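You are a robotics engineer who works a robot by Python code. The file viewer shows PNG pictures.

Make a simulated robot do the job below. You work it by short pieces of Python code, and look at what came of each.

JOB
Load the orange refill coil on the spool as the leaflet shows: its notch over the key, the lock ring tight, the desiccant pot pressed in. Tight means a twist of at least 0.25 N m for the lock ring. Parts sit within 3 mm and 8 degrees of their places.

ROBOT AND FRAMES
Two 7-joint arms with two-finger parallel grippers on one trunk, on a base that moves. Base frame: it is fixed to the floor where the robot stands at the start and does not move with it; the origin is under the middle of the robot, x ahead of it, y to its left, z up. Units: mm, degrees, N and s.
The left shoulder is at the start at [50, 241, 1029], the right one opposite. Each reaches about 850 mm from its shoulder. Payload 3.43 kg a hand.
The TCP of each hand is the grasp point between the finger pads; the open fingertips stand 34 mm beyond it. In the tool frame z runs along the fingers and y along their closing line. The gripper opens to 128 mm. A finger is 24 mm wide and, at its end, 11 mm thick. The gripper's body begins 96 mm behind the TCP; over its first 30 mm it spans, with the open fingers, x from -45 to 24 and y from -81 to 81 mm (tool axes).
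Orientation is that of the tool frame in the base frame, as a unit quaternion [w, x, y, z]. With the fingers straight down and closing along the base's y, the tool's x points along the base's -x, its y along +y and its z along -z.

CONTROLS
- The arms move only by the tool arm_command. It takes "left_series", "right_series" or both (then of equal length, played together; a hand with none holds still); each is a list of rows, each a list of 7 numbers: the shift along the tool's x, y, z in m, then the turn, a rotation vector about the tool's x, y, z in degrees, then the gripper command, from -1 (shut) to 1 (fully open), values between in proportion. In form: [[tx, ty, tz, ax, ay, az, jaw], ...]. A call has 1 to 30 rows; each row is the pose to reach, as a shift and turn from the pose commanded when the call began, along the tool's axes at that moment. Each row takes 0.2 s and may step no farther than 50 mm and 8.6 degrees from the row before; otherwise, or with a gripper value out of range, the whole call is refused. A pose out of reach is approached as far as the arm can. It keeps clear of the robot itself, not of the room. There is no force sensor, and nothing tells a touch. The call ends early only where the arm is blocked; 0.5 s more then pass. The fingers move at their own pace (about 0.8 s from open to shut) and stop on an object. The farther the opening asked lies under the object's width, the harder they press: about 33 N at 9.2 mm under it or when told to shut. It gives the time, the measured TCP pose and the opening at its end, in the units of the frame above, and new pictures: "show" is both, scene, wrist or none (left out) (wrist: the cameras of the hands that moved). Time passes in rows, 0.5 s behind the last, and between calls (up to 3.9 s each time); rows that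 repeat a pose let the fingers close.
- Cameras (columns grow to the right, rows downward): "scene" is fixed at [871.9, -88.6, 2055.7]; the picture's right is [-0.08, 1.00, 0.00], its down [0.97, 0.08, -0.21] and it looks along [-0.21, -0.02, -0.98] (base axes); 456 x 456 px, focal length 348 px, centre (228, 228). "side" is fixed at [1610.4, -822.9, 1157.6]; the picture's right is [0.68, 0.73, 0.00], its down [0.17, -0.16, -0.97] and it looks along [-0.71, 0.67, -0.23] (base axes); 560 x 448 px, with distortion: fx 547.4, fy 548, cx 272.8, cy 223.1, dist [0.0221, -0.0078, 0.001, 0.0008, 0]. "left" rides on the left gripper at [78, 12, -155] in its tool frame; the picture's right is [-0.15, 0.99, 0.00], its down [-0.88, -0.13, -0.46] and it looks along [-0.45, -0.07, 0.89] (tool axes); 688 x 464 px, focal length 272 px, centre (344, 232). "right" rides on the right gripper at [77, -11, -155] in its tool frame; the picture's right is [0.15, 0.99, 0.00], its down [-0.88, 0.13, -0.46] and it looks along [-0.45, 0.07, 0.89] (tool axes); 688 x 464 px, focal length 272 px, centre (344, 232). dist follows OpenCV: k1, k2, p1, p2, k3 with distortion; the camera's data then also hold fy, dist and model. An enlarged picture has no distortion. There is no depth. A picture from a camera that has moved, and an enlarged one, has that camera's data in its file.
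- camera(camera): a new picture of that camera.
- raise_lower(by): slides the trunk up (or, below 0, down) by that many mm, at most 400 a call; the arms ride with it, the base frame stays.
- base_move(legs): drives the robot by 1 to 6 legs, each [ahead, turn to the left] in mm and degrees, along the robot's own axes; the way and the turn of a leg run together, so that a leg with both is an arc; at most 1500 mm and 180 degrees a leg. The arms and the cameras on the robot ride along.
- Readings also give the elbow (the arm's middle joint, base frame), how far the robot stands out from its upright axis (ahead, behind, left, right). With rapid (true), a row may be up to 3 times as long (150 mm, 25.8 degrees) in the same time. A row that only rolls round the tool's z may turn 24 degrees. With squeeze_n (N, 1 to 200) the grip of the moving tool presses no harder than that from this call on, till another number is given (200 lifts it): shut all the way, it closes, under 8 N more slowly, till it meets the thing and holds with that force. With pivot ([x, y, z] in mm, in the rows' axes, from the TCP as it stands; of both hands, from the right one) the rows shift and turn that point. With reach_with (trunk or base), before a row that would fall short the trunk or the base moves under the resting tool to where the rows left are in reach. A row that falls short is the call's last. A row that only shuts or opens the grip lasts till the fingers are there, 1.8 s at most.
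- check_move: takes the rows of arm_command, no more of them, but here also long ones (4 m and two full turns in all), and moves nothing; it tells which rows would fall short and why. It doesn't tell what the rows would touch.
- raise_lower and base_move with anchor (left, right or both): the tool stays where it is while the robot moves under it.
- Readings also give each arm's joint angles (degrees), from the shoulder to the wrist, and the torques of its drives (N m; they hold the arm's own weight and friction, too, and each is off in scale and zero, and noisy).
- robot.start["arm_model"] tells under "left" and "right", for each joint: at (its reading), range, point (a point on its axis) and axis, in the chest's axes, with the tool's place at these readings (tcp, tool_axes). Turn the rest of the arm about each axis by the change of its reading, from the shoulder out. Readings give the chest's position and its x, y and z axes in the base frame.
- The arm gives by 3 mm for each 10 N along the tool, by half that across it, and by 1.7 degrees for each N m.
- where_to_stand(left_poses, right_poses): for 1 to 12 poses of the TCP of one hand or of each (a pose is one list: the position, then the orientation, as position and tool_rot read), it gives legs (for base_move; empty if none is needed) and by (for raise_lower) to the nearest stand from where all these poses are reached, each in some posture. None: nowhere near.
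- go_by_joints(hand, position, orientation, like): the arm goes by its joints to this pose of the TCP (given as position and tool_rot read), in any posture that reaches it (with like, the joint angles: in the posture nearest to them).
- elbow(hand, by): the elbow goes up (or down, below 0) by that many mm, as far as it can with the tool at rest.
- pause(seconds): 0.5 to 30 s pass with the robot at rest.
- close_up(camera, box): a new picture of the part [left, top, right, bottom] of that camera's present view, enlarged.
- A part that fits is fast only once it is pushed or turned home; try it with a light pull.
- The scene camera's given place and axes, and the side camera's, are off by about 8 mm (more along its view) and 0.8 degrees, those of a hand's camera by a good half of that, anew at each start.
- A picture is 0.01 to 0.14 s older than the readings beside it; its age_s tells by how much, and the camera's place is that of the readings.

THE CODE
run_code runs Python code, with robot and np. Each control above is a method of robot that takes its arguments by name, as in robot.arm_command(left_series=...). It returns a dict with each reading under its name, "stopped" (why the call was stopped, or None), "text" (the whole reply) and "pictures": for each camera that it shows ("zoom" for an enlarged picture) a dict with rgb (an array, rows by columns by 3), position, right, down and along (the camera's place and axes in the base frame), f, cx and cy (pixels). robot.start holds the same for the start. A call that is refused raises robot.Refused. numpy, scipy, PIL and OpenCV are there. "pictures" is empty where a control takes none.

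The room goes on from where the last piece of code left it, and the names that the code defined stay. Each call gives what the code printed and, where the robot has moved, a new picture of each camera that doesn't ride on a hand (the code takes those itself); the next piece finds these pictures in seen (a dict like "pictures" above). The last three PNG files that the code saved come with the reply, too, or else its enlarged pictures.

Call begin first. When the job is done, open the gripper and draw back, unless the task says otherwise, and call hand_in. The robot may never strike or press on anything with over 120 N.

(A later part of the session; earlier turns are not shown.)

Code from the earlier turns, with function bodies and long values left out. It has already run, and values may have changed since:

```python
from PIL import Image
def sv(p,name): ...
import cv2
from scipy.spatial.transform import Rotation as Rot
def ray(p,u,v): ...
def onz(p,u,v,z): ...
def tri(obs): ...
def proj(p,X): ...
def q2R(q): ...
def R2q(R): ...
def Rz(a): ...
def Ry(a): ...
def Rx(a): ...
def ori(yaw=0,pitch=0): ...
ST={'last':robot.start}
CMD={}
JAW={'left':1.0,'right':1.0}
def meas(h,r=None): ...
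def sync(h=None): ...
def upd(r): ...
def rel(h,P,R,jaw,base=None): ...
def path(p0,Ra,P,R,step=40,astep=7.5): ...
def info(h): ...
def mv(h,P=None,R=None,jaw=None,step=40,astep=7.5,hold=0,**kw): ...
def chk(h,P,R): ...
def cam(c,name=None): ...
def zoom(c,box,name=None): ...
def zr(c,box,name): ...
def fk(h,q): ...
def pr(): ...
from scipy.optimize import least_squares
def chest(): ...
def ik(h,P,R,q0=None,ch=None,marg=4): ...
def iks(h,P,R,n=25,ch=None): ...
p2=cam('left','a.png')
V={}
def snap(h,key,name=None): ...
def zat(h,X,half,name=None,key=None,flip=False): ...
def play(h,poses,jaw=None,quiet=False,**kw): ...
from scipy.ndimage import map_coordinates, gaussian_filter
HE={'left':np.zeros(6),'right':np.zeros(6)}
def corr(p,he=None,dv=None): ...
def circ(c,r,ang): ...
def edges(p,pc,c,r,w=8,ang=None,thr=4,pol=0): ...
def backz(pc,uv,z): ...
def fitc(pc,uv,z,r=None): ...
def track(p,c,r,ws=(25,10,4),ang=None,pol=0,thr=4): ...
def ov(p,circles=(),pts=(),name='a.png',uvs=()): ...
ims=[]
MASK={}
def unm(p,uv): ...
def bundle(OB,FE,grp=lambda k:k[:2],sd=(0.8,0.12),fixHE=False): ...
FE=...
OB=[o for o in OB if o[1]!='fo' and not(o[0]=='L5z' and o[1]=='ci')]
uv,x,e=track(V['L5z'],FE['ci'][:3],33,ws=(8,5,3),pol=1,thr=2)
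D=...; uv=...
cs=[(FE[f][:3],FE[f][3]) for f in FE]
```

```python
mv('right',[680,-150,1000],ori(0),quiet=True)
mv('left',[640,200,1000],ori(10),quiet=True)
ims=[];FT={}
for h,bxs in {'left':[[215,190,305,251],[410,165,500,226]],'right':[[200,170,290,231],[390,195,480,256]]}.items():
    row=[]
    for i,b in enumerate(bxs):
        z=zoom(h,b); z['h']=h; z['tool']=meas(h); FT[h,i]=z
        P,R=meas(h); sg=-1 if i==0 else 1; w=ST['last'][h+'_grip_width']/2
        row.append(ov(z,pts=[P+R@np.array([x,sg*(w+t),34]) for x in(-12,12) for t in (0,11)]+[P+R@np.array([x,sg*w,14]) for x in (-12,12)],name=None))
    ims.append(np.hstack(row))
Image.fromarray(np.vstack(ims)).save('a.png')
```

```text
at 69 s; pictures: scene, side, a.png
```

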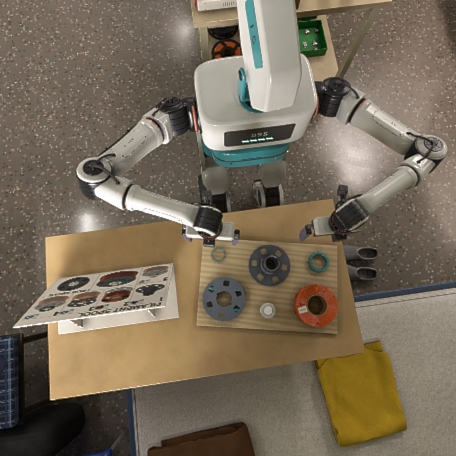

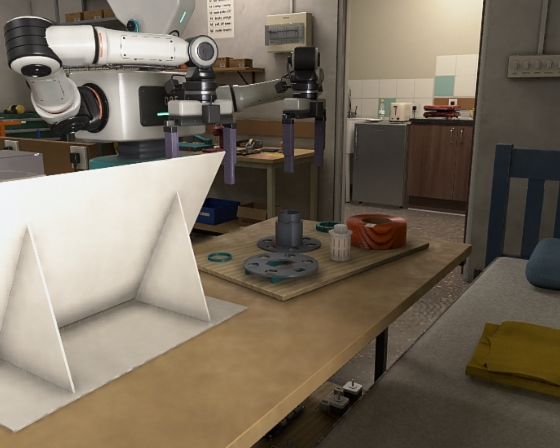

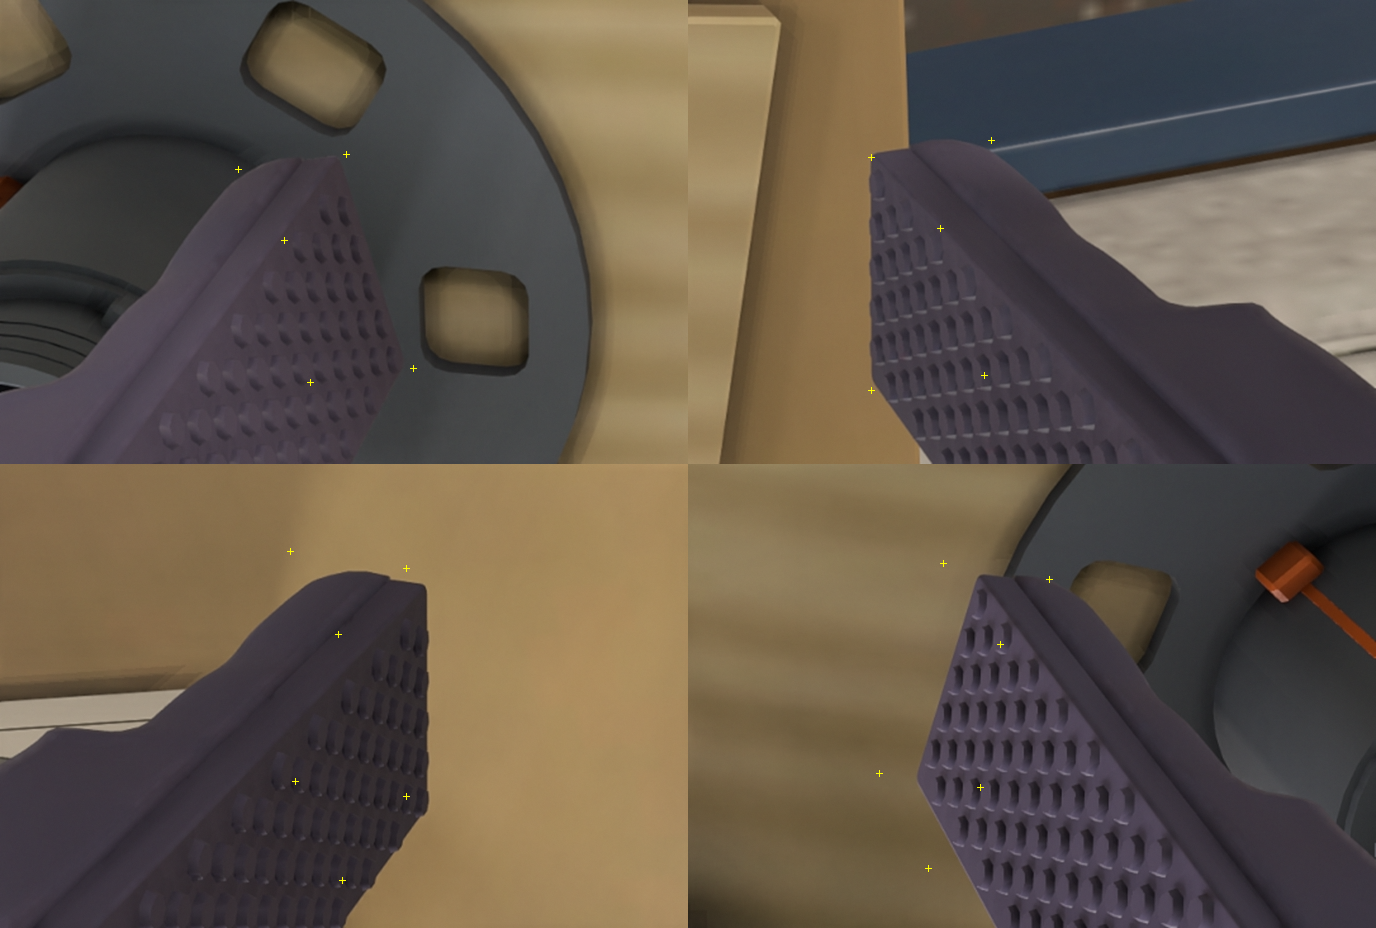

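```python
for k,p in list(V.items())+list(FT.items()):
    P,R=p['tool']; print(k,(R.T@(np.array(p['position'])-P)).round(1),(R.T@np.array(p['along'])).round(3),(R.T@np.array(p['right'])).round(3))
r=robot.camera(camera='right'); print(r['text'])
```

```text
L0 [  78.5   12.8 -154.7] [-0.45  -0.067  0.89 ] [-0.147  0.989  0.   ]
L0z [  78.5   12.8 -154.7] [-0.45  -0.067  0.89 ] [-0.147  0.989  0.   ]
L1 [  77.9   12.5 -153.3] [-0.451 -0.066  0.89 ] [-0.145  0.989 -0.001]
L1z [  77.9   12.5 -153.3] [-0.451 -0.066  0.89 ] [-0.145  0.989 -0.001]
L2 [  76.    12.6 -155.4] [-0.451 -0.067  0.89 ] [-0.148  0.989 -0.001]
L2z [  76.    12.6 -155.4] [-0.451 -0.067  0.89 ] [-0.148  0.989 -0.001]
L3 [  75.8   12.3 -153.6] [-0.451 -0.069  0.89 ] [-0.144  0.99   0.003]
L3z [  75.8   12.3 -153.6] [-0.451 -0.069  0.89 ] [-0.144  0.99   0.003]
L4 [  78.8   11.7 -154.8] [-0.454 -0.069  0.889] [-0.145  0.989  0.003]
L4z [  78.8   11.7 -154.8] [-0.454 -0.069  0.889] [-0.145  0.989  0.003]
L5 [  77.9   10.4 -156.8] [-0.449 -0.066  0.891] [-0.147  0.989 -0.001]
L5z [  77.9   10.4 -156.8] [-0.449 -0.066  0.891] [-0.147  0.989 -0.001]
L5r [  77.9   10.4 -156.8] [-0.449 -0.066  0.891] [-0.147  0.989 -0.001]
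L5h [  77.9   10.4 -156.8] [-0.449 -0.066  0.891] [-0.147  0.989 -0.001]
L6 [  76.9   13.  -154.8] [-0.45  -0.068  0.89 ] [-0.146  0.989  0.001]
L6n [  76.9   13.  -154.8] [-0.45  -0.068  0.89 ] [-0.146  0.989  0.001]
L6z [  76.9   13.  -154.8] [-0.45  -0.068  0.89 ] [-0.146  0.989  0.001]
L7 [  77.9   11.3 -155.4] [-0.452 -0.07   0.889] [-0.146  0.989  0.003]
L7r [  77.9   11.3 -155.4] [-0.452 -0.07   0.889] [-0.146  0.989  0.003]
R0 [  76.8  -11.7 -156.1] [-0.451  0.064  0.89 ] [0.145 0.989 0.003]
R0z [  76.8  -11.7 -156.1] [-0.451  0.064  0.89 ] [0.145 0.989 0.003]
R1 [  77.7  -12.4 -153.7] [-0.45   0.068  0.89 ] [ 0.147  0.989 -0.002]
R1z [  77.7  -12.4 -153.7] [-0.45   0.068  0.89 ] [ 0.147  0.989 -0.002]
R2 [  77.   -13.2 -155.2] [-0.451  0.066  0.89 ] [0.148 0.989 0.001]
R2z [  77.   -13.2 -155.2] [-0.451  0.066  0.89 ] [0.148 0.989 0.001]
R3 [  77.7   -9.9 -154.9] [-0.45   0.067  0.89 ] [0.148 0.989 0.   ]
R3f [  77.7   -9.9 -154.9] [-0.45   0.067  0.89 ] [0.148 0.989 0.   ]
L8 [  78.2   11.8 -154.3] [-0.449 -0.066  0.891] [-0.147  0.989 -0.   ]
('left', 0) [  77.2   11.5 -153.7] [-0.449 -0.066  0.891] [-0.146  0.989 -0.001]
('left', 1) [  77.2   11.5 -153.7] [-0.449 -0.066  0.891] [-0.146  0.989 -0.001]
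('right', 0) [  77.7   -9.6 -155.7] [-0.451  0.068  0.89 ] [ 0.149  0.989 -0.   ]
('right', 1) [  77.7   -9.6 -155.7] [-0.451  0.068  0.89 ] [ 0.149  0.989 -0.   ]
taken
at 69 s; pictures: none, as the robot has not moved
```

```python
def cz(k): return corr(V[k],None,D.get(k[:2]))
HUB=np.array(FE['hb'][:2]); CO=np.array(FE['ci'][:2])
def pol_(X,c): d=np.array(X[:2])-c; return round(float(np.hypot(*d)),1),round(float(np.degrees(np.arctan2(d[1],d[0]))),1)
k,e=tri([(cz('L2z'),376,137),(cz('L0z'),260,163),(cz('L3z'),438,219)]); print('key',k,e,pol_(k,HUB))
print('stripe',[pol_(onz(cz('L2z'),379,168,z),HUB) for z in (860,865,870)])
print('lug',[pol_(onz(cz('L0z'),408,150,873),HUB),pol_(onz(cz('L3z'),342,177,873),HUB),pol_(onz(cz('L1z'),326,171,873),HUB)])
print('lug tri',tri([(cz('L0z'),408,148),(cz('L1z'),325,169),(cz('L4z'),445,250)]))
lab=[onz(cz('L6n'),u,v,864.8) for u,v in [(205,321),(268,408),(148,462),(77,379)]]; print('label',[pol_(x,CO) for x in lab],pol_(np.mean(lab,0),CO))
print('notch',[pol_(onz(cz('L6n'),u,v,z),CO) for z in (820,824) for u,v in [(297,240),(333,289)]])
for uv in [(109,122),(571,32)]: print('board',onz(cz('L0'),*uv,811))
print('table',[onz(cz('L8'),*uv,793) for uv in [(367,15),(0,88),(395,308)]])
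ims=[ov(V[k],[(np.r_[HUB,815.3],31.5),(np.r_[HUB,868],31.5),(np.r_[HUB,888.3],26.5)],name=None) for k in ['L0z','L2z','L5h','R1z']]
Image.fromarray(np.vstack([np.hstack(ims[:2]),np.hstack(ims[2:])])).save('a.png')
zoom('side',[250,195,330,259],'b.png');
```

```text
key [711.42038495  23.93972342 818.15278864] [0.2, 0.3, 0.4] (34.1, -123.4)
stripe [(30.7, -124.7), (31.5, -124.2), (32.3, -123.6)]
lug [(30.1, 147.2), (29.6, -34.2), (29.5, 145.3)]
lug tri (array([724.09695177,  52.05334628, 834.02978786]), [21.0, 18.5, 38.8])
label [(37.6, -83.7), (38.3, -53.8), (66.3, -60.3), (66.4, -77.6)] (51.1, -68.8)
notch [(33.7, -78.1), (33.6, -57.1), (32.0, -80.2), (31.5, -58.2)]
board [ 648.00357403 -191.38660835  811.        ]
board [639.57825809 295.42320061 811.        ]
table [array([457.73833897, 278.55461993, 793.        ]), array([ 584.96101649, -299.2154159 ,  793.        ]), array([1004.22670218,  398.37307801,  793.        ])]
at 69 s; pictures: a.png, b.png
```

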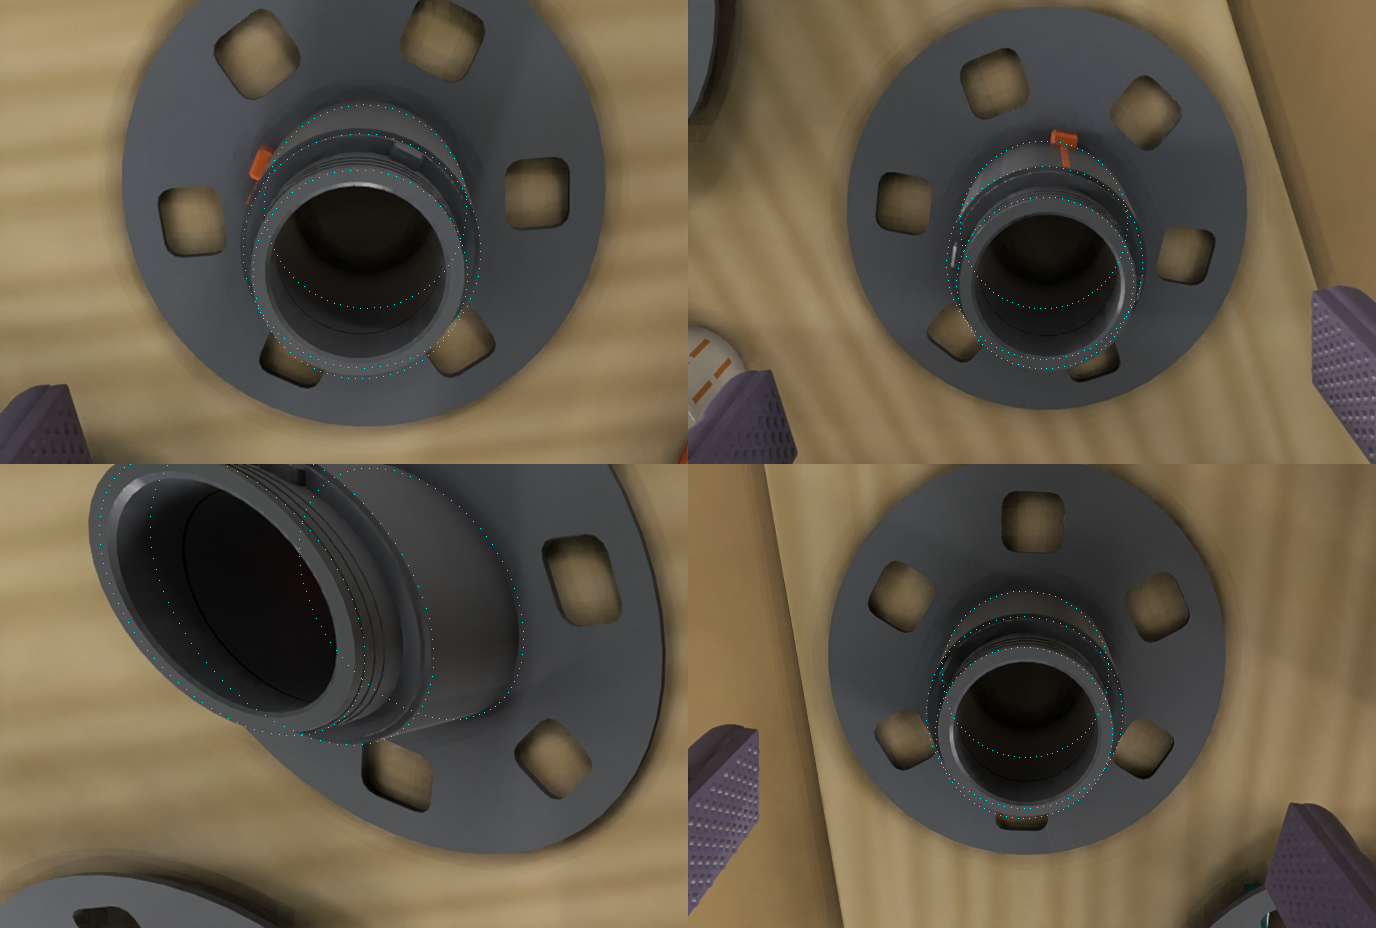

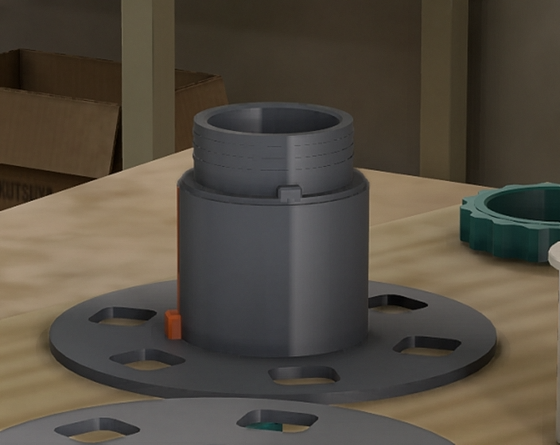

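```python
MNT={}
for h,pre in (('left','L'),('right','R')):
    ks=[k for k in V if k[0]==pre and len(k)==2 and k!='L8']
    ts=[V[k]['tool'][1].T@(np.array(V[k]['position'])-V[k]['tool'][0]) for k in ks]
    Rs=Rot.from_matrix([V[k]['tool'][1].T@np.array([V[k]['right'],V[k]['down'],V[k]['along']]).T for k in ks]).mean().as_matrix()
    MNT[h]=(np.mean(ts,0),Rs); print(MNT[h])
MNT['right']=(np.array([77.3,-11.4,-155.1]),MNT['right'][1])
def best(h,p,usecmd=False):
    t,Rm=MNT[h]; C=np.array([p['right'],p['down'],p['along']]).T
    Rc=Rot.from_matrix(C@Rm.T).as_matrix(); P1,R1=meas(h)
    Rb=Rot.from_matrix([Rc,R1]+([CMD[h][1]] if usecmd else [])).mean().as_matrix()
    Pb=np.mean([np.array(p['position'])-Rb@t,P1]+([CMD[h][0]] if usecmd else []),0)
    return Pb,Rb
def fix(h,p,usecmd=False):
    Pb,Rb=best(h,p,usecmd); t,Rm=MNT[h]; C=Rb@Rm
    p.update(position=Pb+Rb@t,right=C[:,0],down=C[:,1],along=C[:,2],h=h,tool=(Pb,Rb)); return p
def look(h,X=None,half=80,name=None,usecmd=False):
    p=cam(h) if X is None else zat(h,X,half)
    fix(h,p,usecmd)
    if name: sv(p,name)
    return p
def jw(w): return float(np.clip(w/64-1,-1,1))
def er(a): return np.array([np.cos(np.radians(a)),np.sin(np.radians(a))])
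def grip(h,jaw,n=1,**kw):
    return play(h,[CMD[h]]*n,jaw,**kw)
mv('right',[640,-200,1020],ori(0),quiet=True)
G=CO+49.6*er(183)
mv('left',[700,205,1000],ori(93),jaw=jw(60),quiet=True)
mv('left',np.r_[G,925],ori(93),step=25,hold=2)
p=look('left',np.r_[CO,864],95,usecmd=True)
uv,x,e=track(p,np.r_[CO,864.8],32.4,ws=(8,4),pol=1); print(x,e,len(uv),p['tool'][0])
ov(p,[(np.r_[CO,864.8],32.4),(np.r_[CO,864.8],69.2)],name='a.png');
```

```text
(array([  77.47394821,   12.07855802, -154.84722814]), array([[-0.14606963, -0.88045323, -0.45107181],
       [ 0.9892738 , -0.12953605, -0.06751125],
       [ 0.00101043, -0.45609487,  0.88993059]]))
(array([  77.30256671,  -11.80989937, -154.97278785]), array([[ 1.47015201e-01, -8.80522242e-01, -4.50629685e-01],
       [ 9.89134029e-01,  1.31164512e-01,  6.64058959e-02],
       [ 6.34754313e-04, -4.55495832e-01,  8.90237690e-01]]))
left t 74.5 pos [804.6 209.5 925.6] err [-2.5 -2.1  0.6] rerr [0.1 0.1 0.2] w 59.8 q [96.4, 17.2, -95.5, 53.8, -82.9, 90.8, -62.8] stop None
[858.47363296 213.70222543  32.38780654] 0.011505845912623158 54 [805.50902126 210.87917258 925.5116918 ]
at 75 s; pictures: scene, side, a.png
```

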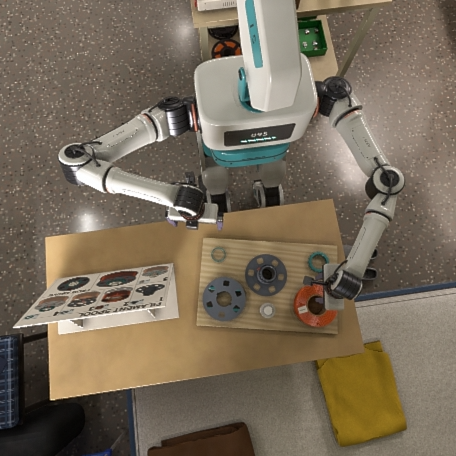

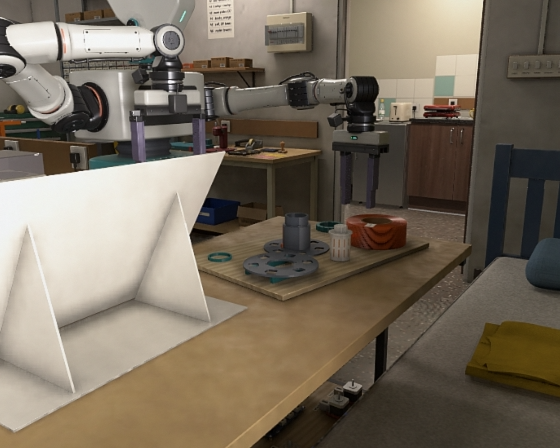

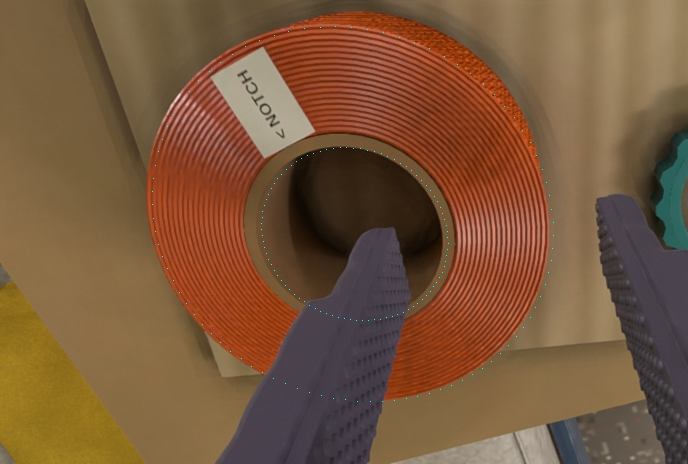

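```python
z1=zoom('scene',[190,225,350,345],'a.png')
z2=zoom('side',[190,190,430,310],'b.png')
pr()
```

```text
{'time_s': 74.5, 'robot x, y, heading': [249.2, -67.3, 12.2], 'stands out': [671.0, 280.0, 379.0, 544.0], 'chest position': [247.4, -65.7, 1122.8], 'trunk travel left (down, up)': [-293.0, 108.0], 'stopped': None}
at 75 s; pictures: a.png, b.png
```

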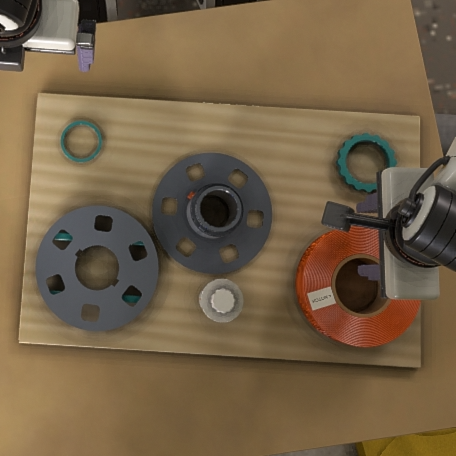

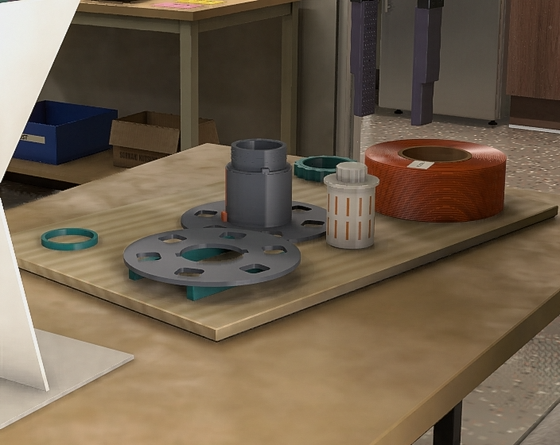

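```python
mv('left',np.r_[G,990],quiet=True,jaw=1)
mv('left',[778,42,970],ori(20),hold=2)
def hubfit(p,c0,zb=815.3,zt=888.3,ws=(25,10,4)):
    uv,x,e=track(p,np.r_[c0,zb],75,ws=ws,pol=1)
    uv2,x2,e2=track(p,np.r_[x[:2],zt],21.8,ws=(14,7,3),pol=1,thr=2.5)
    print('base',x.round(1),round(e,2),len(uv),'top',x2.round(1),round(e2,2),len(uv2))
    return x[:2],x2[:2],uv,uv2
p=look('left',[781,40,840],85,usecmd=True)
hb,ht,uv,uv2=hubfit(p,[781,40]); ov(p,uvs=[uv,uv2],name='a.png');
```

```text
left t 78.4 pos [777.4  39.9 968.1] err [-0.6 -2.1 -1.9] rerr [0.3 0.3 0.2] w 127.9 q [99.4, 0.8, -89.9, 56.3, -82.3, 95.7, -116.2] stop None
base [783.3  37.1  75.1] 0.08 53 top [783.2  37.1  21.8] 0.03 62
at 78 s; pictures: scene, side, a.png
```

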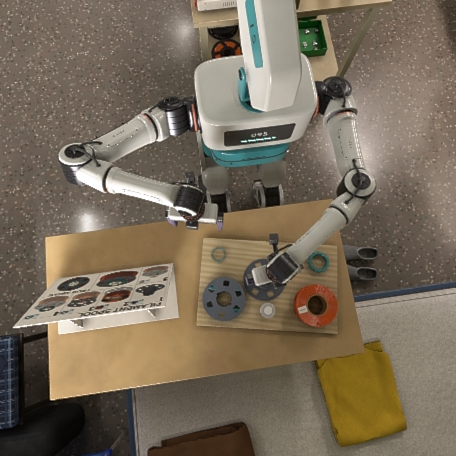

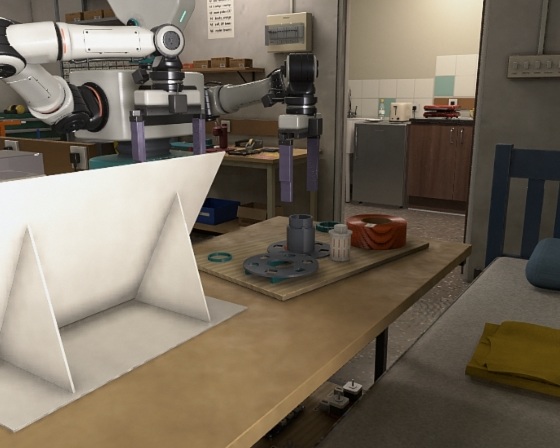

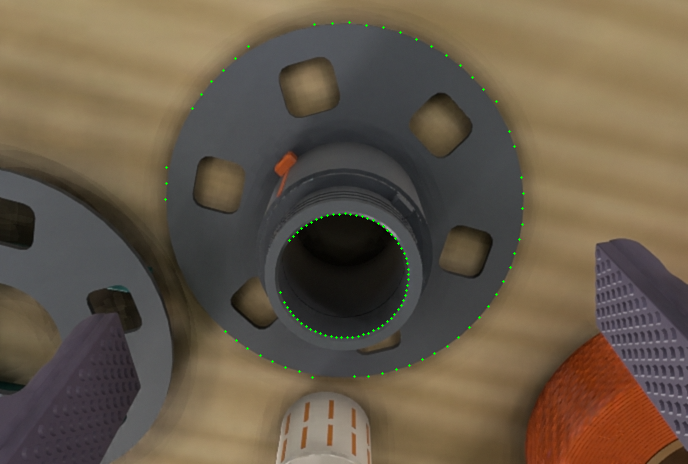

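```python
pc=corr(p); print('key',pol_(onz(pc,286,163,819),hb))
mv('left',np.r_[hb,930],jaw=jw(90),quiet=True)
mv('left',np.r_[hb,866],step=20,hold=1)
grip('left',-1,n=2,squeeze_n=25)
t0=ST['last']['left_joint torques']
mv('left',np.r_[hb,874],step=4,hold=1); print(t0,ST['last']['left_joint torques'])
zoom('side',[230,180,390,300],'a.png');
```

```text
key (33.8, -124.2)
left t 80.6 pos [781.1  36.4 865.8] err [-2.2 -0.7 -0.2] rerr [ 0.3 -0.3  0. ] w 90.2 q [90.0, 0.5, -94.7, 57.0, -87.8, 86.0, -115.6] stop None
left t 82.4 pos [781.2  36.6 865.4] err [-2.1 -0.5 -0.6] rerr [ 0.3 -0.2  0. ] w 63.0 q [89.9, 0.4, -94.7, 56.8, -87.8, 86.1, -115.8] stop None
left t 83.2 pos [782.2  35.5 873. ] err [-1.1 -1.6 -1. ] rerr [ 0.3 -0.2  0.1] w 63.0 q [90.6, 0.5, -94.3, 56.8, -87.4, 86.8, -115.8] stop None
[15.03, 0.56, 4.61, -1.13, 0.19, -0.1, -0.07] [16.04, 1.01, 4.88, -0.49, 0.14, -0.06, 0.04]
at 83 s; pictures: scene, side, a.png
```

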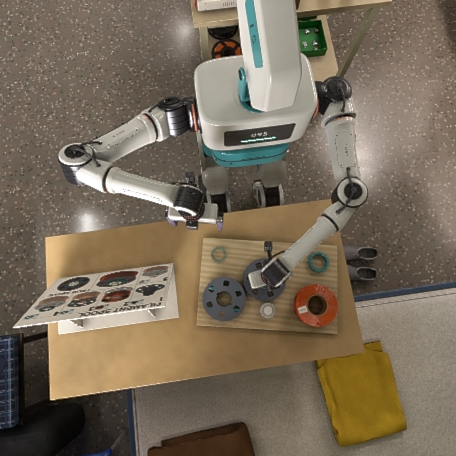

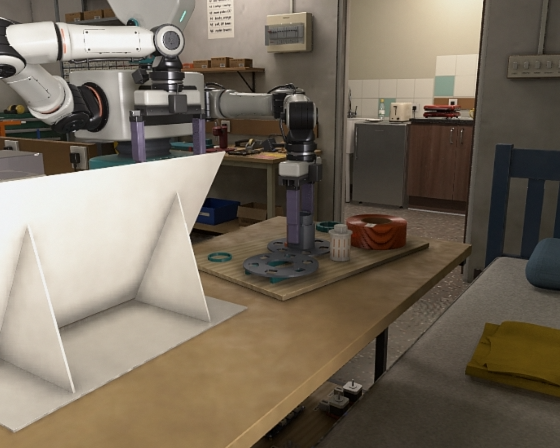

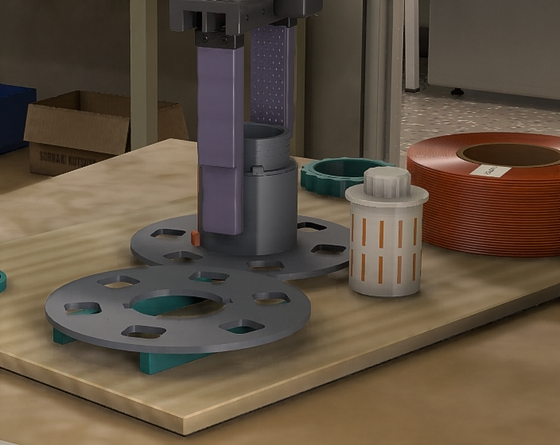

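```python
mv('left',[729,52,874],step=15,quiet=True)
mv('left',[729,52,865],step=3,hold=1)
grip('left',jw(100),n=2)
mv('left',[729,52,965],step=30,jaw=1,hold=2)
p=look('left',[729,52,840],85,usecmd=True)
hb,ht,uv,uv2=hubfit(p,[729,52]); ov(p,uvs=[uv,uv2],name='a.png'); pH=p
```

```text
left t 85.4 pos [726.6  51.4 864.3] err [-2.4 -0.6 -0.7] rerr [ 0.3 -0.2  0. ] w 63.0 q [90.8, 10.7, -95.9, 78.0, -88.3, 84.6, -104.8] stop None
left t 86.4 pos [727.   51.2 864. ] err [-2.  -0.8 -1. ] rerr [ 0.3 -0.2  0. ] w 100.0 q [90.7, 10.7, -96.0, 78.0, -88.4, 84.5, -104.8] stop None
left t 87.8 pos [726.4  52.6 964.9] err [-2.6  0.6 -0.1] rerr [ 0.3 -0.2  0. ] w 128.0 q [99.4, 10.8, -90.0, 77.0, -81.7, 93.9, -105.6] stop None
base [728.8  50.4  75.1] 0.07 61 top [729.1  49.8  22.3] 0.22 70
at 88 s; pictures: scene, side, a.png
```

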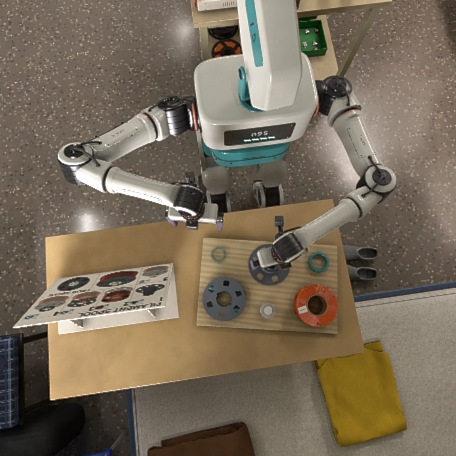

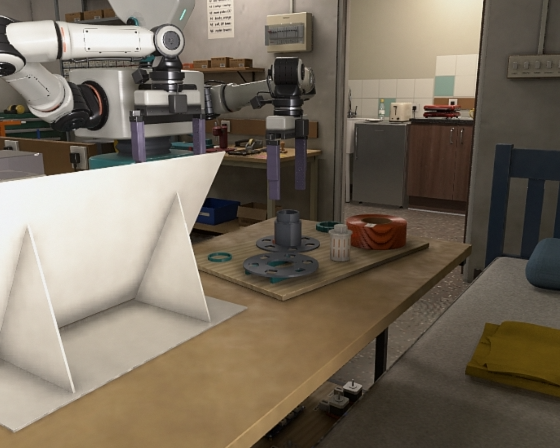

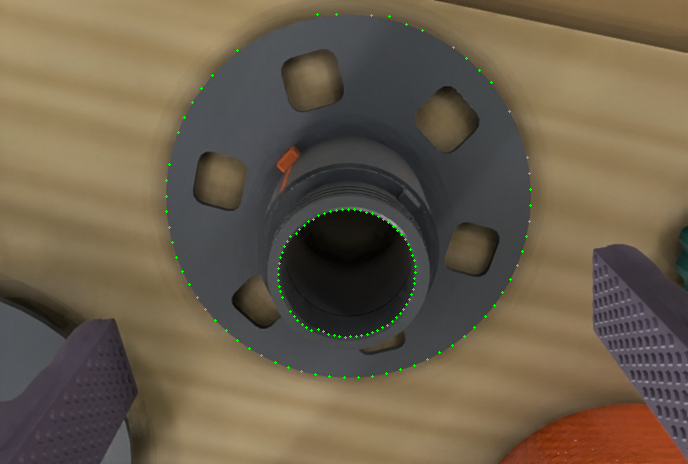

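```python
HUB=hb.copy(); print('key',pol_(onz(corr(pH),288,159,819),HUB))
def trim(h,k=0.35,p=None):
    P,R=meas(h) if p is None else best(h,p)
    P0,R0_=CMD[h]; rv=Rot.from_matrix(R@R0_.T).as_rotvec()
    CMD[h]=(P0+k*(P-P0),Rot.from_rotvec(k*rv).as_matrix()@R0_)
def mvf(h,P=None,R=None,k=0.35,hold=1,**kw):
    r=mv(h,P,R,hold=hold,**kw); trim(h,k,cam(h)); return r
trim('left',0.8,cam('left'))
mvf('left',np.r_[G,975],ori(93),jaw=jw(60),quiet=True,squeeze_n=200)
mvf('left',np.r_[G,920],ori(93),step=25)
p=look('left',np.r_[CO,864],95,usecmd=True)
uv,x,e=track(p,np.r_[CO,864.8],32.4,ws=(8,4),pol=1); print(x,e,len(uv))
assert np.linalg.norm(x[:2]-CO)<4
CO=(CO+x[:2])/2; G=CO+49.6*er(183)
mvf('left',np.r_[G,860],ori(93),step=15)
grip('left',-1,n=2)
t0=ST['last']['left_joint torques']
mv('left',np.r_[G,875],step=5,hold=1); print(t0,ST['last']['left_joint torques'])
zoom('side',[290,170,430,282],'a.png'); look('left',name='b.png');
```

```text
key (33.9, -123.7)
left t 91.4 pos [806.4 210.9 918.5] err [-0.7 -0.7 -1.5] rerr [0.1 0.1 0.1] w 60.1 q [94.9, 16.9, -94.5, 53.1, -84.5, 90.5, -63.0] stop None
[857.96949535 213.41414755  32.39054432] 0.029537898487717484 62
left t 92.6 pos [805.8 210.8 859.5] err [-2.  -0.4 -0.5] rerr [0.1 0.1 0.1] w 60.1 q [89.4, 17.0, -96.0, 53.6, -86.8, 84.9, -62.6] stop None
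left t 93.8 pos [806.2 210.9 860. ] err [-1.  -0.1  0.2] rerr [0. 0. 0.] w 38.9 q [89.5, 17.0, -96.0, 53.6, -86.8, 84.8, -62.6] stop None
left t 95.3 pos [806.6 210.7 874.4] err [-1.2 -0.5 -0.6] rerr [ 0.  -0.1  0.1] w 38.9 q [90.8, 17.3, -95.6, 54.1, -86.5, 86.1, -62.3] stop None
[15.87, -0.06, 4.54, -1.45, 0.05, -0.01, -0.04] [19.15, 0.65, 5.84, -1.4, 0.05, -0.34, -0.04]
at 95 s; pictures: scene, side, a.png, b.png
```

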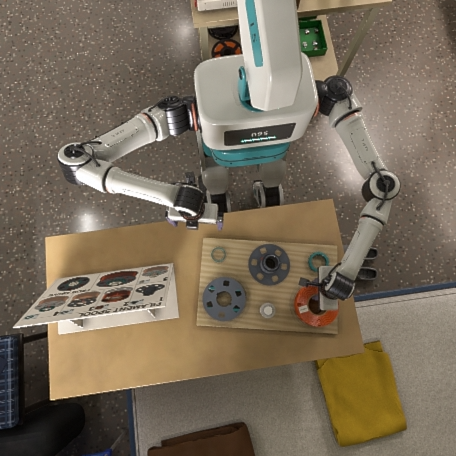

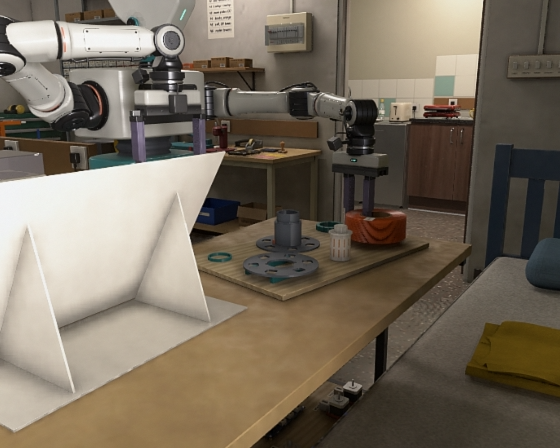

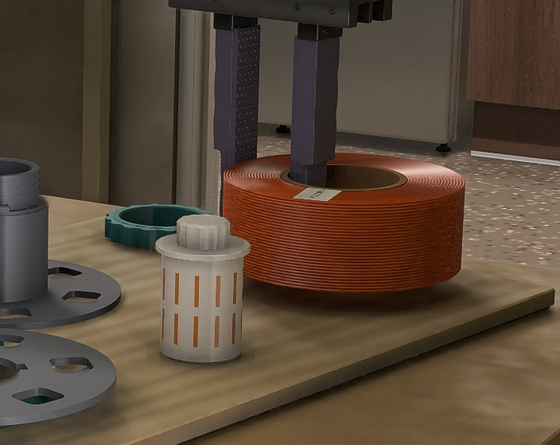

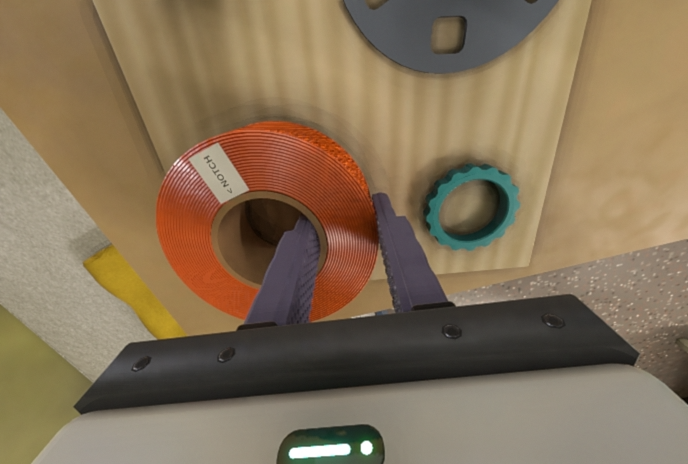

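```python
C2=np.array([560.,200.]); G2=C2+49.6*er(128)
chk('left',np.r_[G2,843],ori(38))
mv('left',np.r_[G,915],step=15,quiet=True)
mv('left',np.r_[G2,915],ori(38),step=18,astep=4,hold=1)
mv('left',np.r_[G2,865],step=12,hold=1)
p=look('left',name='b.png')
print('table corner',tri([(corr(p),0,0),(corr(p),1,1)]) if 0 else '')
zoom('side',[230,180,390,300],'a.png');
```

```text
every row is in reach
left t 99.9 pos [529.3 238.9 915.9] err [-0.2 -0.2  0.9] rerr [ 0.4 -0.2  0.2] w 38.9 q [98.3, 62.7, -93.6, 131.0, -85.1, 90.5, -85.8] stop None
left t 101.2 pos [529.8 238.7 864.4] err [ 0.3 -0.4 -0.6] rerr [ 0.4 -0.2  0.2] w 38.9 q [92.7, 62.4, -98.9, 130.8, -93.7, 84.4, -85.5] stop None
table corner
at 101 s; pictures: scene, side, b.png, a.png
```

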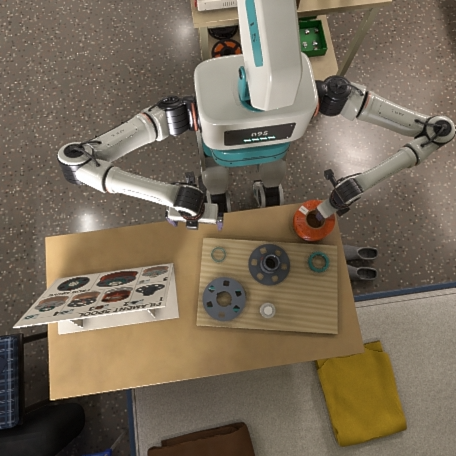

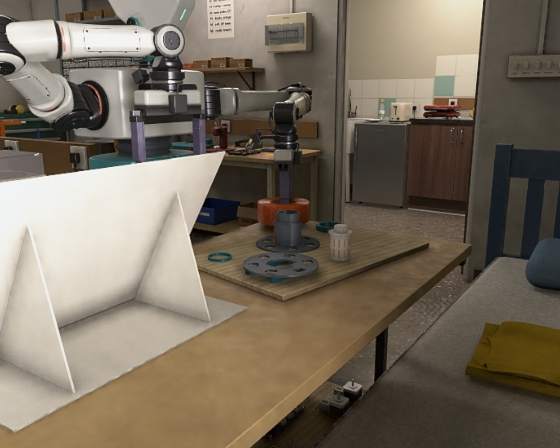

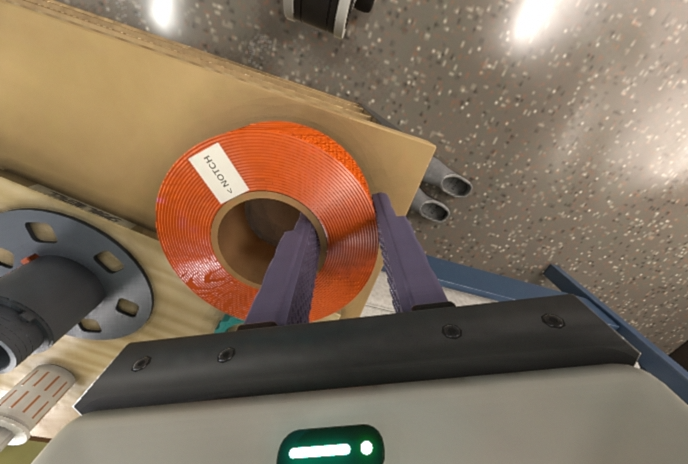

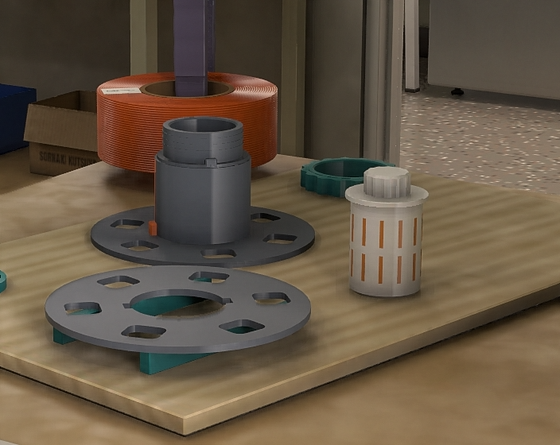

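```python
print(tri([(corr(p),436,146),(cz('L8'),367,15)]))
def jac(h):
    q=np.array(ST['last'][h+'_joint angles'],float); c,C=chest(); P,R,_=fk(h,q); J=[]
    for i in range(7):
        d=q.copy(); d[i]+=0.1; P2,R2,_=fk(h,d)
        J.append(np.r_[C@(P2-P)/1000,C@Rot.from_matrix(R2@R.T).as_rotvec()]/np.radians(0.1))
    return np.array(J)   # 7x6
def tq(h): return np.array(ST['last'][h+'_joint torques'],float)
def dF(h,t0): return np.linalg.lstsq(jac(h),-(tq(h)-t0),rcond=None)[0]
mv('left',np.r_[G2,857],step=4,hold=1,quiet=True); t0=tq('left')
for z in np.arange(855,840,-2.):
    mv('left',np.r_[G2,z],hold=0,quiet=True); f=dF('left',t0); print(z,meas('left')[0],f.round(2),tq('left'))
    if f[2]>5: break
```

```text
(array([458.67418624, 278.43600881, 799.03302704]), [0.4, 0.4])
855.0 [529.3 238.8 855.5] [-2.42 -0.29  2.31  0.15 -0.5   0.02] [ 9.3   0.78  5.89 -0.26  0.06 -0.48 -0.08]
853.0 [530.6 240.5 852.9] [-1.89  2.7   2.1  -0.68 -0.34 -0.11] [ 9.47  0.08  5.88  0.28 -0.01 -0.44  0.05]
851.0 [529.  239.5 851.1] [-3.13  2.31  2.26 -0.55 -0.73 -0.02] [ 9.35  0.03  5.83  0.01  0.08 -0.41 -0.04]
849.0 [529.7 239.8 848.8] [-2.8   2.41  2.34 -0.51 -0.63 -0.05] [ 9.24  0.07  5.94  0.07  0.08 -0.43 -0.01]
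847.0 [530.2 239.9 847.1] [ 2.76 -1.75  2.67  0.44  0.81 -0.01] [ 9.16  1.52  5.59  0.62 -0.03 -0.51 -0.05]
845.0 [530.4 239.8 847.1] [-2.55  3.88 10.86 -0.33 -0.4  -0.06] [ 6.75 -0.33  4.09  0.23  0.23 -0.94 -0.01]
at 105 s; pictures: scene, side
```

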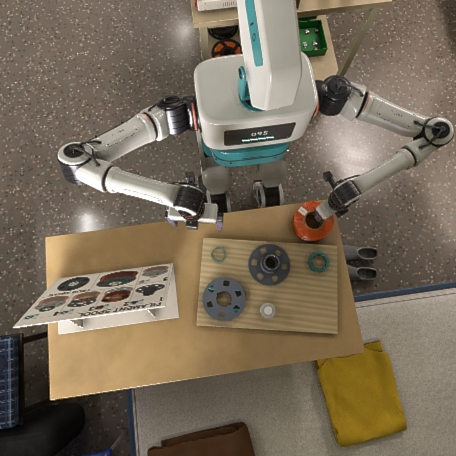

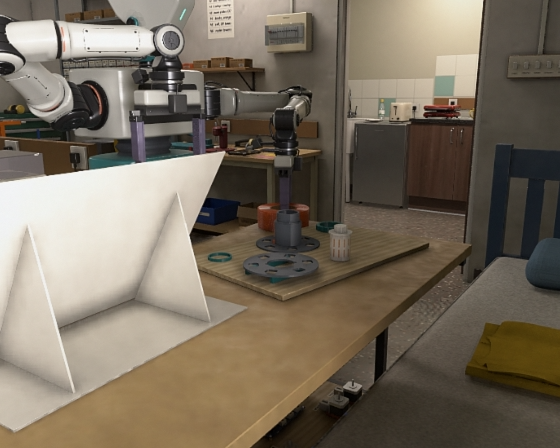

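```python
mv('left',np.r_[G2,846.5],quiet=True)
grip('left',jw(60),n=2)
mvf('left',np.r_[G2,930],step=20)
mvf('left',[560,205,960],ori(38),jaw=1)
def label(p,c,z,name=None):
    pc=corr(p); N=301; s=0.5
    g=(np.arange(N)-N//2)*s; X=np.stack(np.meshgrid(c[0]+g,c[1]+g,indexing='ij')+(np.full((N,N),z),),-1)
    uv=proj(pc,X.reshape(-1,3)).reshape(N,N,2).astype(np.float32)-0.5
    im=cv2.remap(p['rgb'],uv[...,0],uv[...,1],cv2.INTER_LINEAR).astype(float)
    rr=np.hypot(*np.meshgrid(g,g))
    m=((im[...,1]>0.8*im[...,0])&(im[...,0]>130)&(im[...,2]<im[...,0]*1.02)&(rr>38.5)&(rr<66)).astype(np.uint8)
    m=cv2.morphologyEx(cv2.morphologyEx(m,cv2.MORPH_OPEN,np.ones((3,3))),cv2.MORPH_CLOSE,np.ones((9,9)))
    n,lb,st,ce=cv2.connectedComponentsWithStats(m); i=1+np.argmax(st[1:,4])
    hull=cv2.convexHull(np.argwhere(lb==i).astype(np.int32)); M=cv2.moments(hull)
    a=np.degrees(np.arctan2(M['m01']/M['m00']-N//2,M['m10']/M['m00']-N//2))
    if name: im[lb==i,2]=255; Image.fromarray(im.astype(np.uint8)).save(name)
    return round(float(a),1),M['m00']*s*s
p=look('left',np.r_[C2,852],85,usecmd=True)
uv,x,e=track(p,np.r_[C2,852.6],32.4,ws=(14,8,4),pol=1); print(x,e,len(uv)); C3=x[:2]
print(label(p,C3,852.6,'b.png'))
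ov(p,[(np.r_[C3,852.6],32.4),(np.r_[C3,852.6],69.2)],name='a.png');
```

```text
left t 106.6 pos [530.1 239.2 845.8] err [ 0.6  0.1 -0.7] rerr [ 0.1 -0.2  0.2] w 59.7 q [90.2, 62.2, -100.1, 130.2, -96.5, 82.4, -85.5] stop None
left t 108.1 pos [529.2 240.7 931.7] err [-0.3  1.6  1.7] rerr [ 0.1 -0.2  0.2] w 59.7 q [101.6, 62.8, -93.7, 130.4, -81.9, 91.6, -86.5] stop None
left t 109.3 pos [560.  204.8 959.2] err [ 0.  -0.2 -0.8] rerr [-0.2  0.2 -0.2] w 128.0 q [103.4, 52.9, -90.8, 123.6, -77.6, 93.6, -83.3] stop None
[560.29981626 198.39134077  32.44989345] 0.006011002184571623 72
(-124.7, 553.625)
at 109 s; pictures: scene, side, b.png, a.png
```

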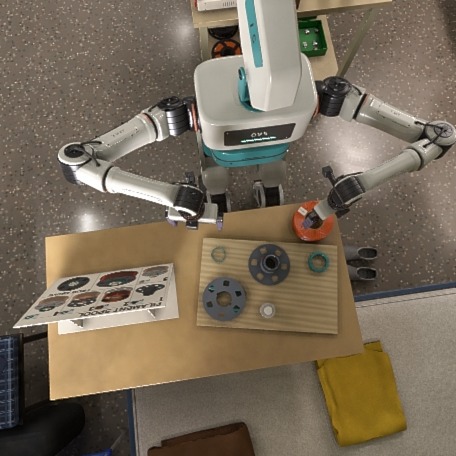

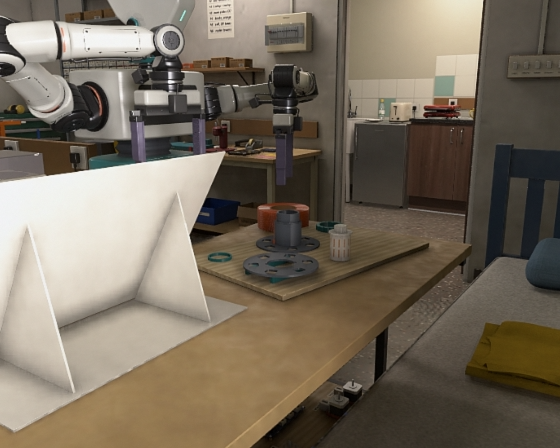

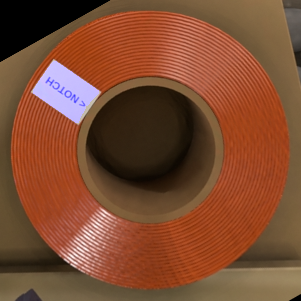

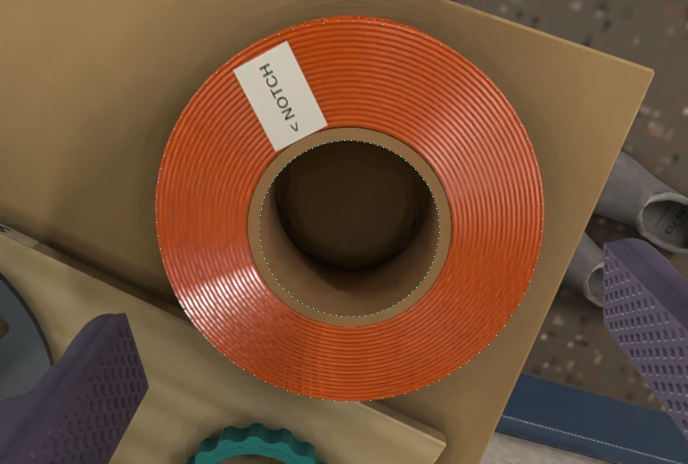

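```python
def biP(h,c,zc,phi,press,tilt=22,w=60,rad=69.2):
    a=phi if h=='left' else phi+180
    R=ori(a,-tilt)        # tool x points inward, fingers lean inward
    corner=np.r_[np.array(c)+(np.sqrt(rad**2-(w/2)**2)-press)*er(a),zc]
    return corner-R@np.array([12,0,34.]),R
PHI=105
for c,z in [(C3,831),(C3,935),(HUB,935),(HUB,847)]:
    for h in ['left','right']:
        P,R=biP(h,c,z,PHI,0); print(h,P.round(0),R[:,0].round(2),R[:,2].round(2),ik(h,P,R))
```

```text
left [538. 282. 858.] [ 0.24 -0.9   0.37] [ 0.1  -0.36 -0.93] (array([  91.,   81., -101.,  122.,  -78.,   67.,  -51.]), 0.0)
right [583. 115. 858.] [-0.24  0.9   0.37] [-0.1   0.36 -0.93] (array([ 103.,    8., -111.,  102.,  -80.,   46.,   -3.]), 0.0)
left [538. 282. 962.] [ 0.24 -0.9   0.37] [ 0.1  -0.36 -0.93] (array([102.,  81., -92., 122., -67.,  83., -46.]), 0.0)
right [583. 115. 962.] [-0.24  0.9   0.37] [-0.1   0.36 -0.93] (array([ 119.,    8., -109.,  102.,  -60.,   50.,  -10.]), 0.0)
left [706. 134. 962.] [ 0.24 -0.9   0.37] [ 0.1  -0.36 -0.93] (array([ 98.,  39., -91.,  95., -72.,  75., -33.]), 0.0)
right [751. -33. 962.] [-0.24  0.9   0.37] [-0.1   0.36 -0.93] (array([ 111.,   32., -109.,   89.,  -57.,   66.,  -44.]), 0.0)
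left [706. 134. 874.] [ 0.24 -0.9   0.37] [ 0.1  -0.36 -0.93] (array([ 88.,  39., -93.,  95., -80.,  67., -34.]), 0.0)
right [751. -33. 874.] [-0.24  0.9   0.37] [-0.1   0.36 -0.93] (array([ 101.,   32., -112.,   90.,  -64.,   58.,  -45.]), 0.0)
at 109 s; pictures: none, as the robot has not moved
```

```python
def play2(pl,pr_,quiet=False,**kw):
    for i in range(0,len(pl),30):
        a,b=pl[i:i+30],pr_[i:i+30]
        r=upd(robot.arm_command(left_series=[rel('left',P,R,JAW['left']) for P,R in a],right_series=[rel('right',P,R,JAW['right']) for P,R in b],**kw))
        CMD['left']=a[-1]; CMD['right']=b[-1]
        if r['stopped'] or 'short' in r['text']:
            print('PROBLEM',r['text']); info('left'); info('right'); raise RuntimeError('move problem')
    if not quiet: info('left'); info('right')
    return r
BI={}
def bimv(c=None,z=None,phi=None,press=None,step=10,hold=1,quiet=False):
    s0=np.r_[BI['c'],BI['z'],BI['phi'],BI['press']]
    s1=np.r_[BI['c'] if c is None else c,BI['z'] if z is None else z,BI['phi'] if phi is None else phi,BI['press'] if press is None else press]
    n=max(1,int(np.ceil(np.linalg.norm(s1-s0)/step)))
    ss=[s0+(s1-s0)*i/n for i in range(1,n+1)]; ss+=[s1]*hold
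    BI.update(c=s1[:2],z=s1[2],phi=s1[3],press=s1[4])
    return play2([biP('left',s[:2],s[2],s[3],s[4]) for s in ss],[biP('right',s[:2],s[2],s[3],s[4]) for s in ss],quiet)
P,R=biP('left',C3,900,PHI,-25); mvf('left',P+[0,0,25],R,jaw=jw(60),quiet=True); mvf('left',P,R)
P,R=biP('right',C3,900,PHI,-25)
mvf('right',[600,-90,1010],R,jaw=jw(60),quiet=True,k=0.6); mvf('right',P+[0,0,60],R,quiet=True); mvf('right',P,R)
BI.update(c=C3.copy(),z=900,phi=PHI,press=-25)
bimv(z=831,press=-10)
pl=look('left',usecmd=True); prr=look('right',usecmd=True)
for p_ in (pl,prr):
    uv,x,e=track(p_,np.r_[C3,852.6],32.4,ws=(4,3),pol=1); print(x,e,len(uv))
ov(pl,[(np.r_[C3,852.6],32.4),(np.r_[C3,852.6],69.2)],name='a.png');ov(prr,[(np.r_[C3,852.6],32.4),(np.r_[C3,852.6],69.2)],name='b.png');
```

```text
left t 112.5 pos [532.4 303.8 928.6] err [ 0.9 -2.   1.6] rerr [-0.1  0.   0.1] w 60.3 q [93.6, 85.2, -90.7, 120.6, -70.7, 78.7, -53.1] stop None
right t 117.7 pos [589.9  90.8 926.5] err [ 0.8 -0.2 -0.5] rerr [-0.1  0.3  0.3] w 60.4 q [114.6, 12.1, -112.0, 106.3, -66.1, 46.9, -9.4] stop None
left t 119.9 pos [537.1 291.2 859.2] err [ 1.7 -0.1  1.2] rerr [-0.1 -0.1  0.1] w 60.3 q [85.4, 82.8, -95.3, 121.0, -77.9, 67.7, -53.3] stop None
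right t 119.9 pos [585.3 105.  857.2] err [ 0.1 -0.4 -0.8] rerr [-0.1 -0.4 -0.3] w 60.4 q [109.8, 5.7, -119.5, 104.1, -73.7, 38.0, -4.4] stop None
[561.25753762 200.2637511   32.364192  ] 0.03822423566420596 72
[560.99598267 199.08374606  32.40634769] 0.042287842850374346 72
at 120 s; pictures: scene, side, a.png, b.png
```

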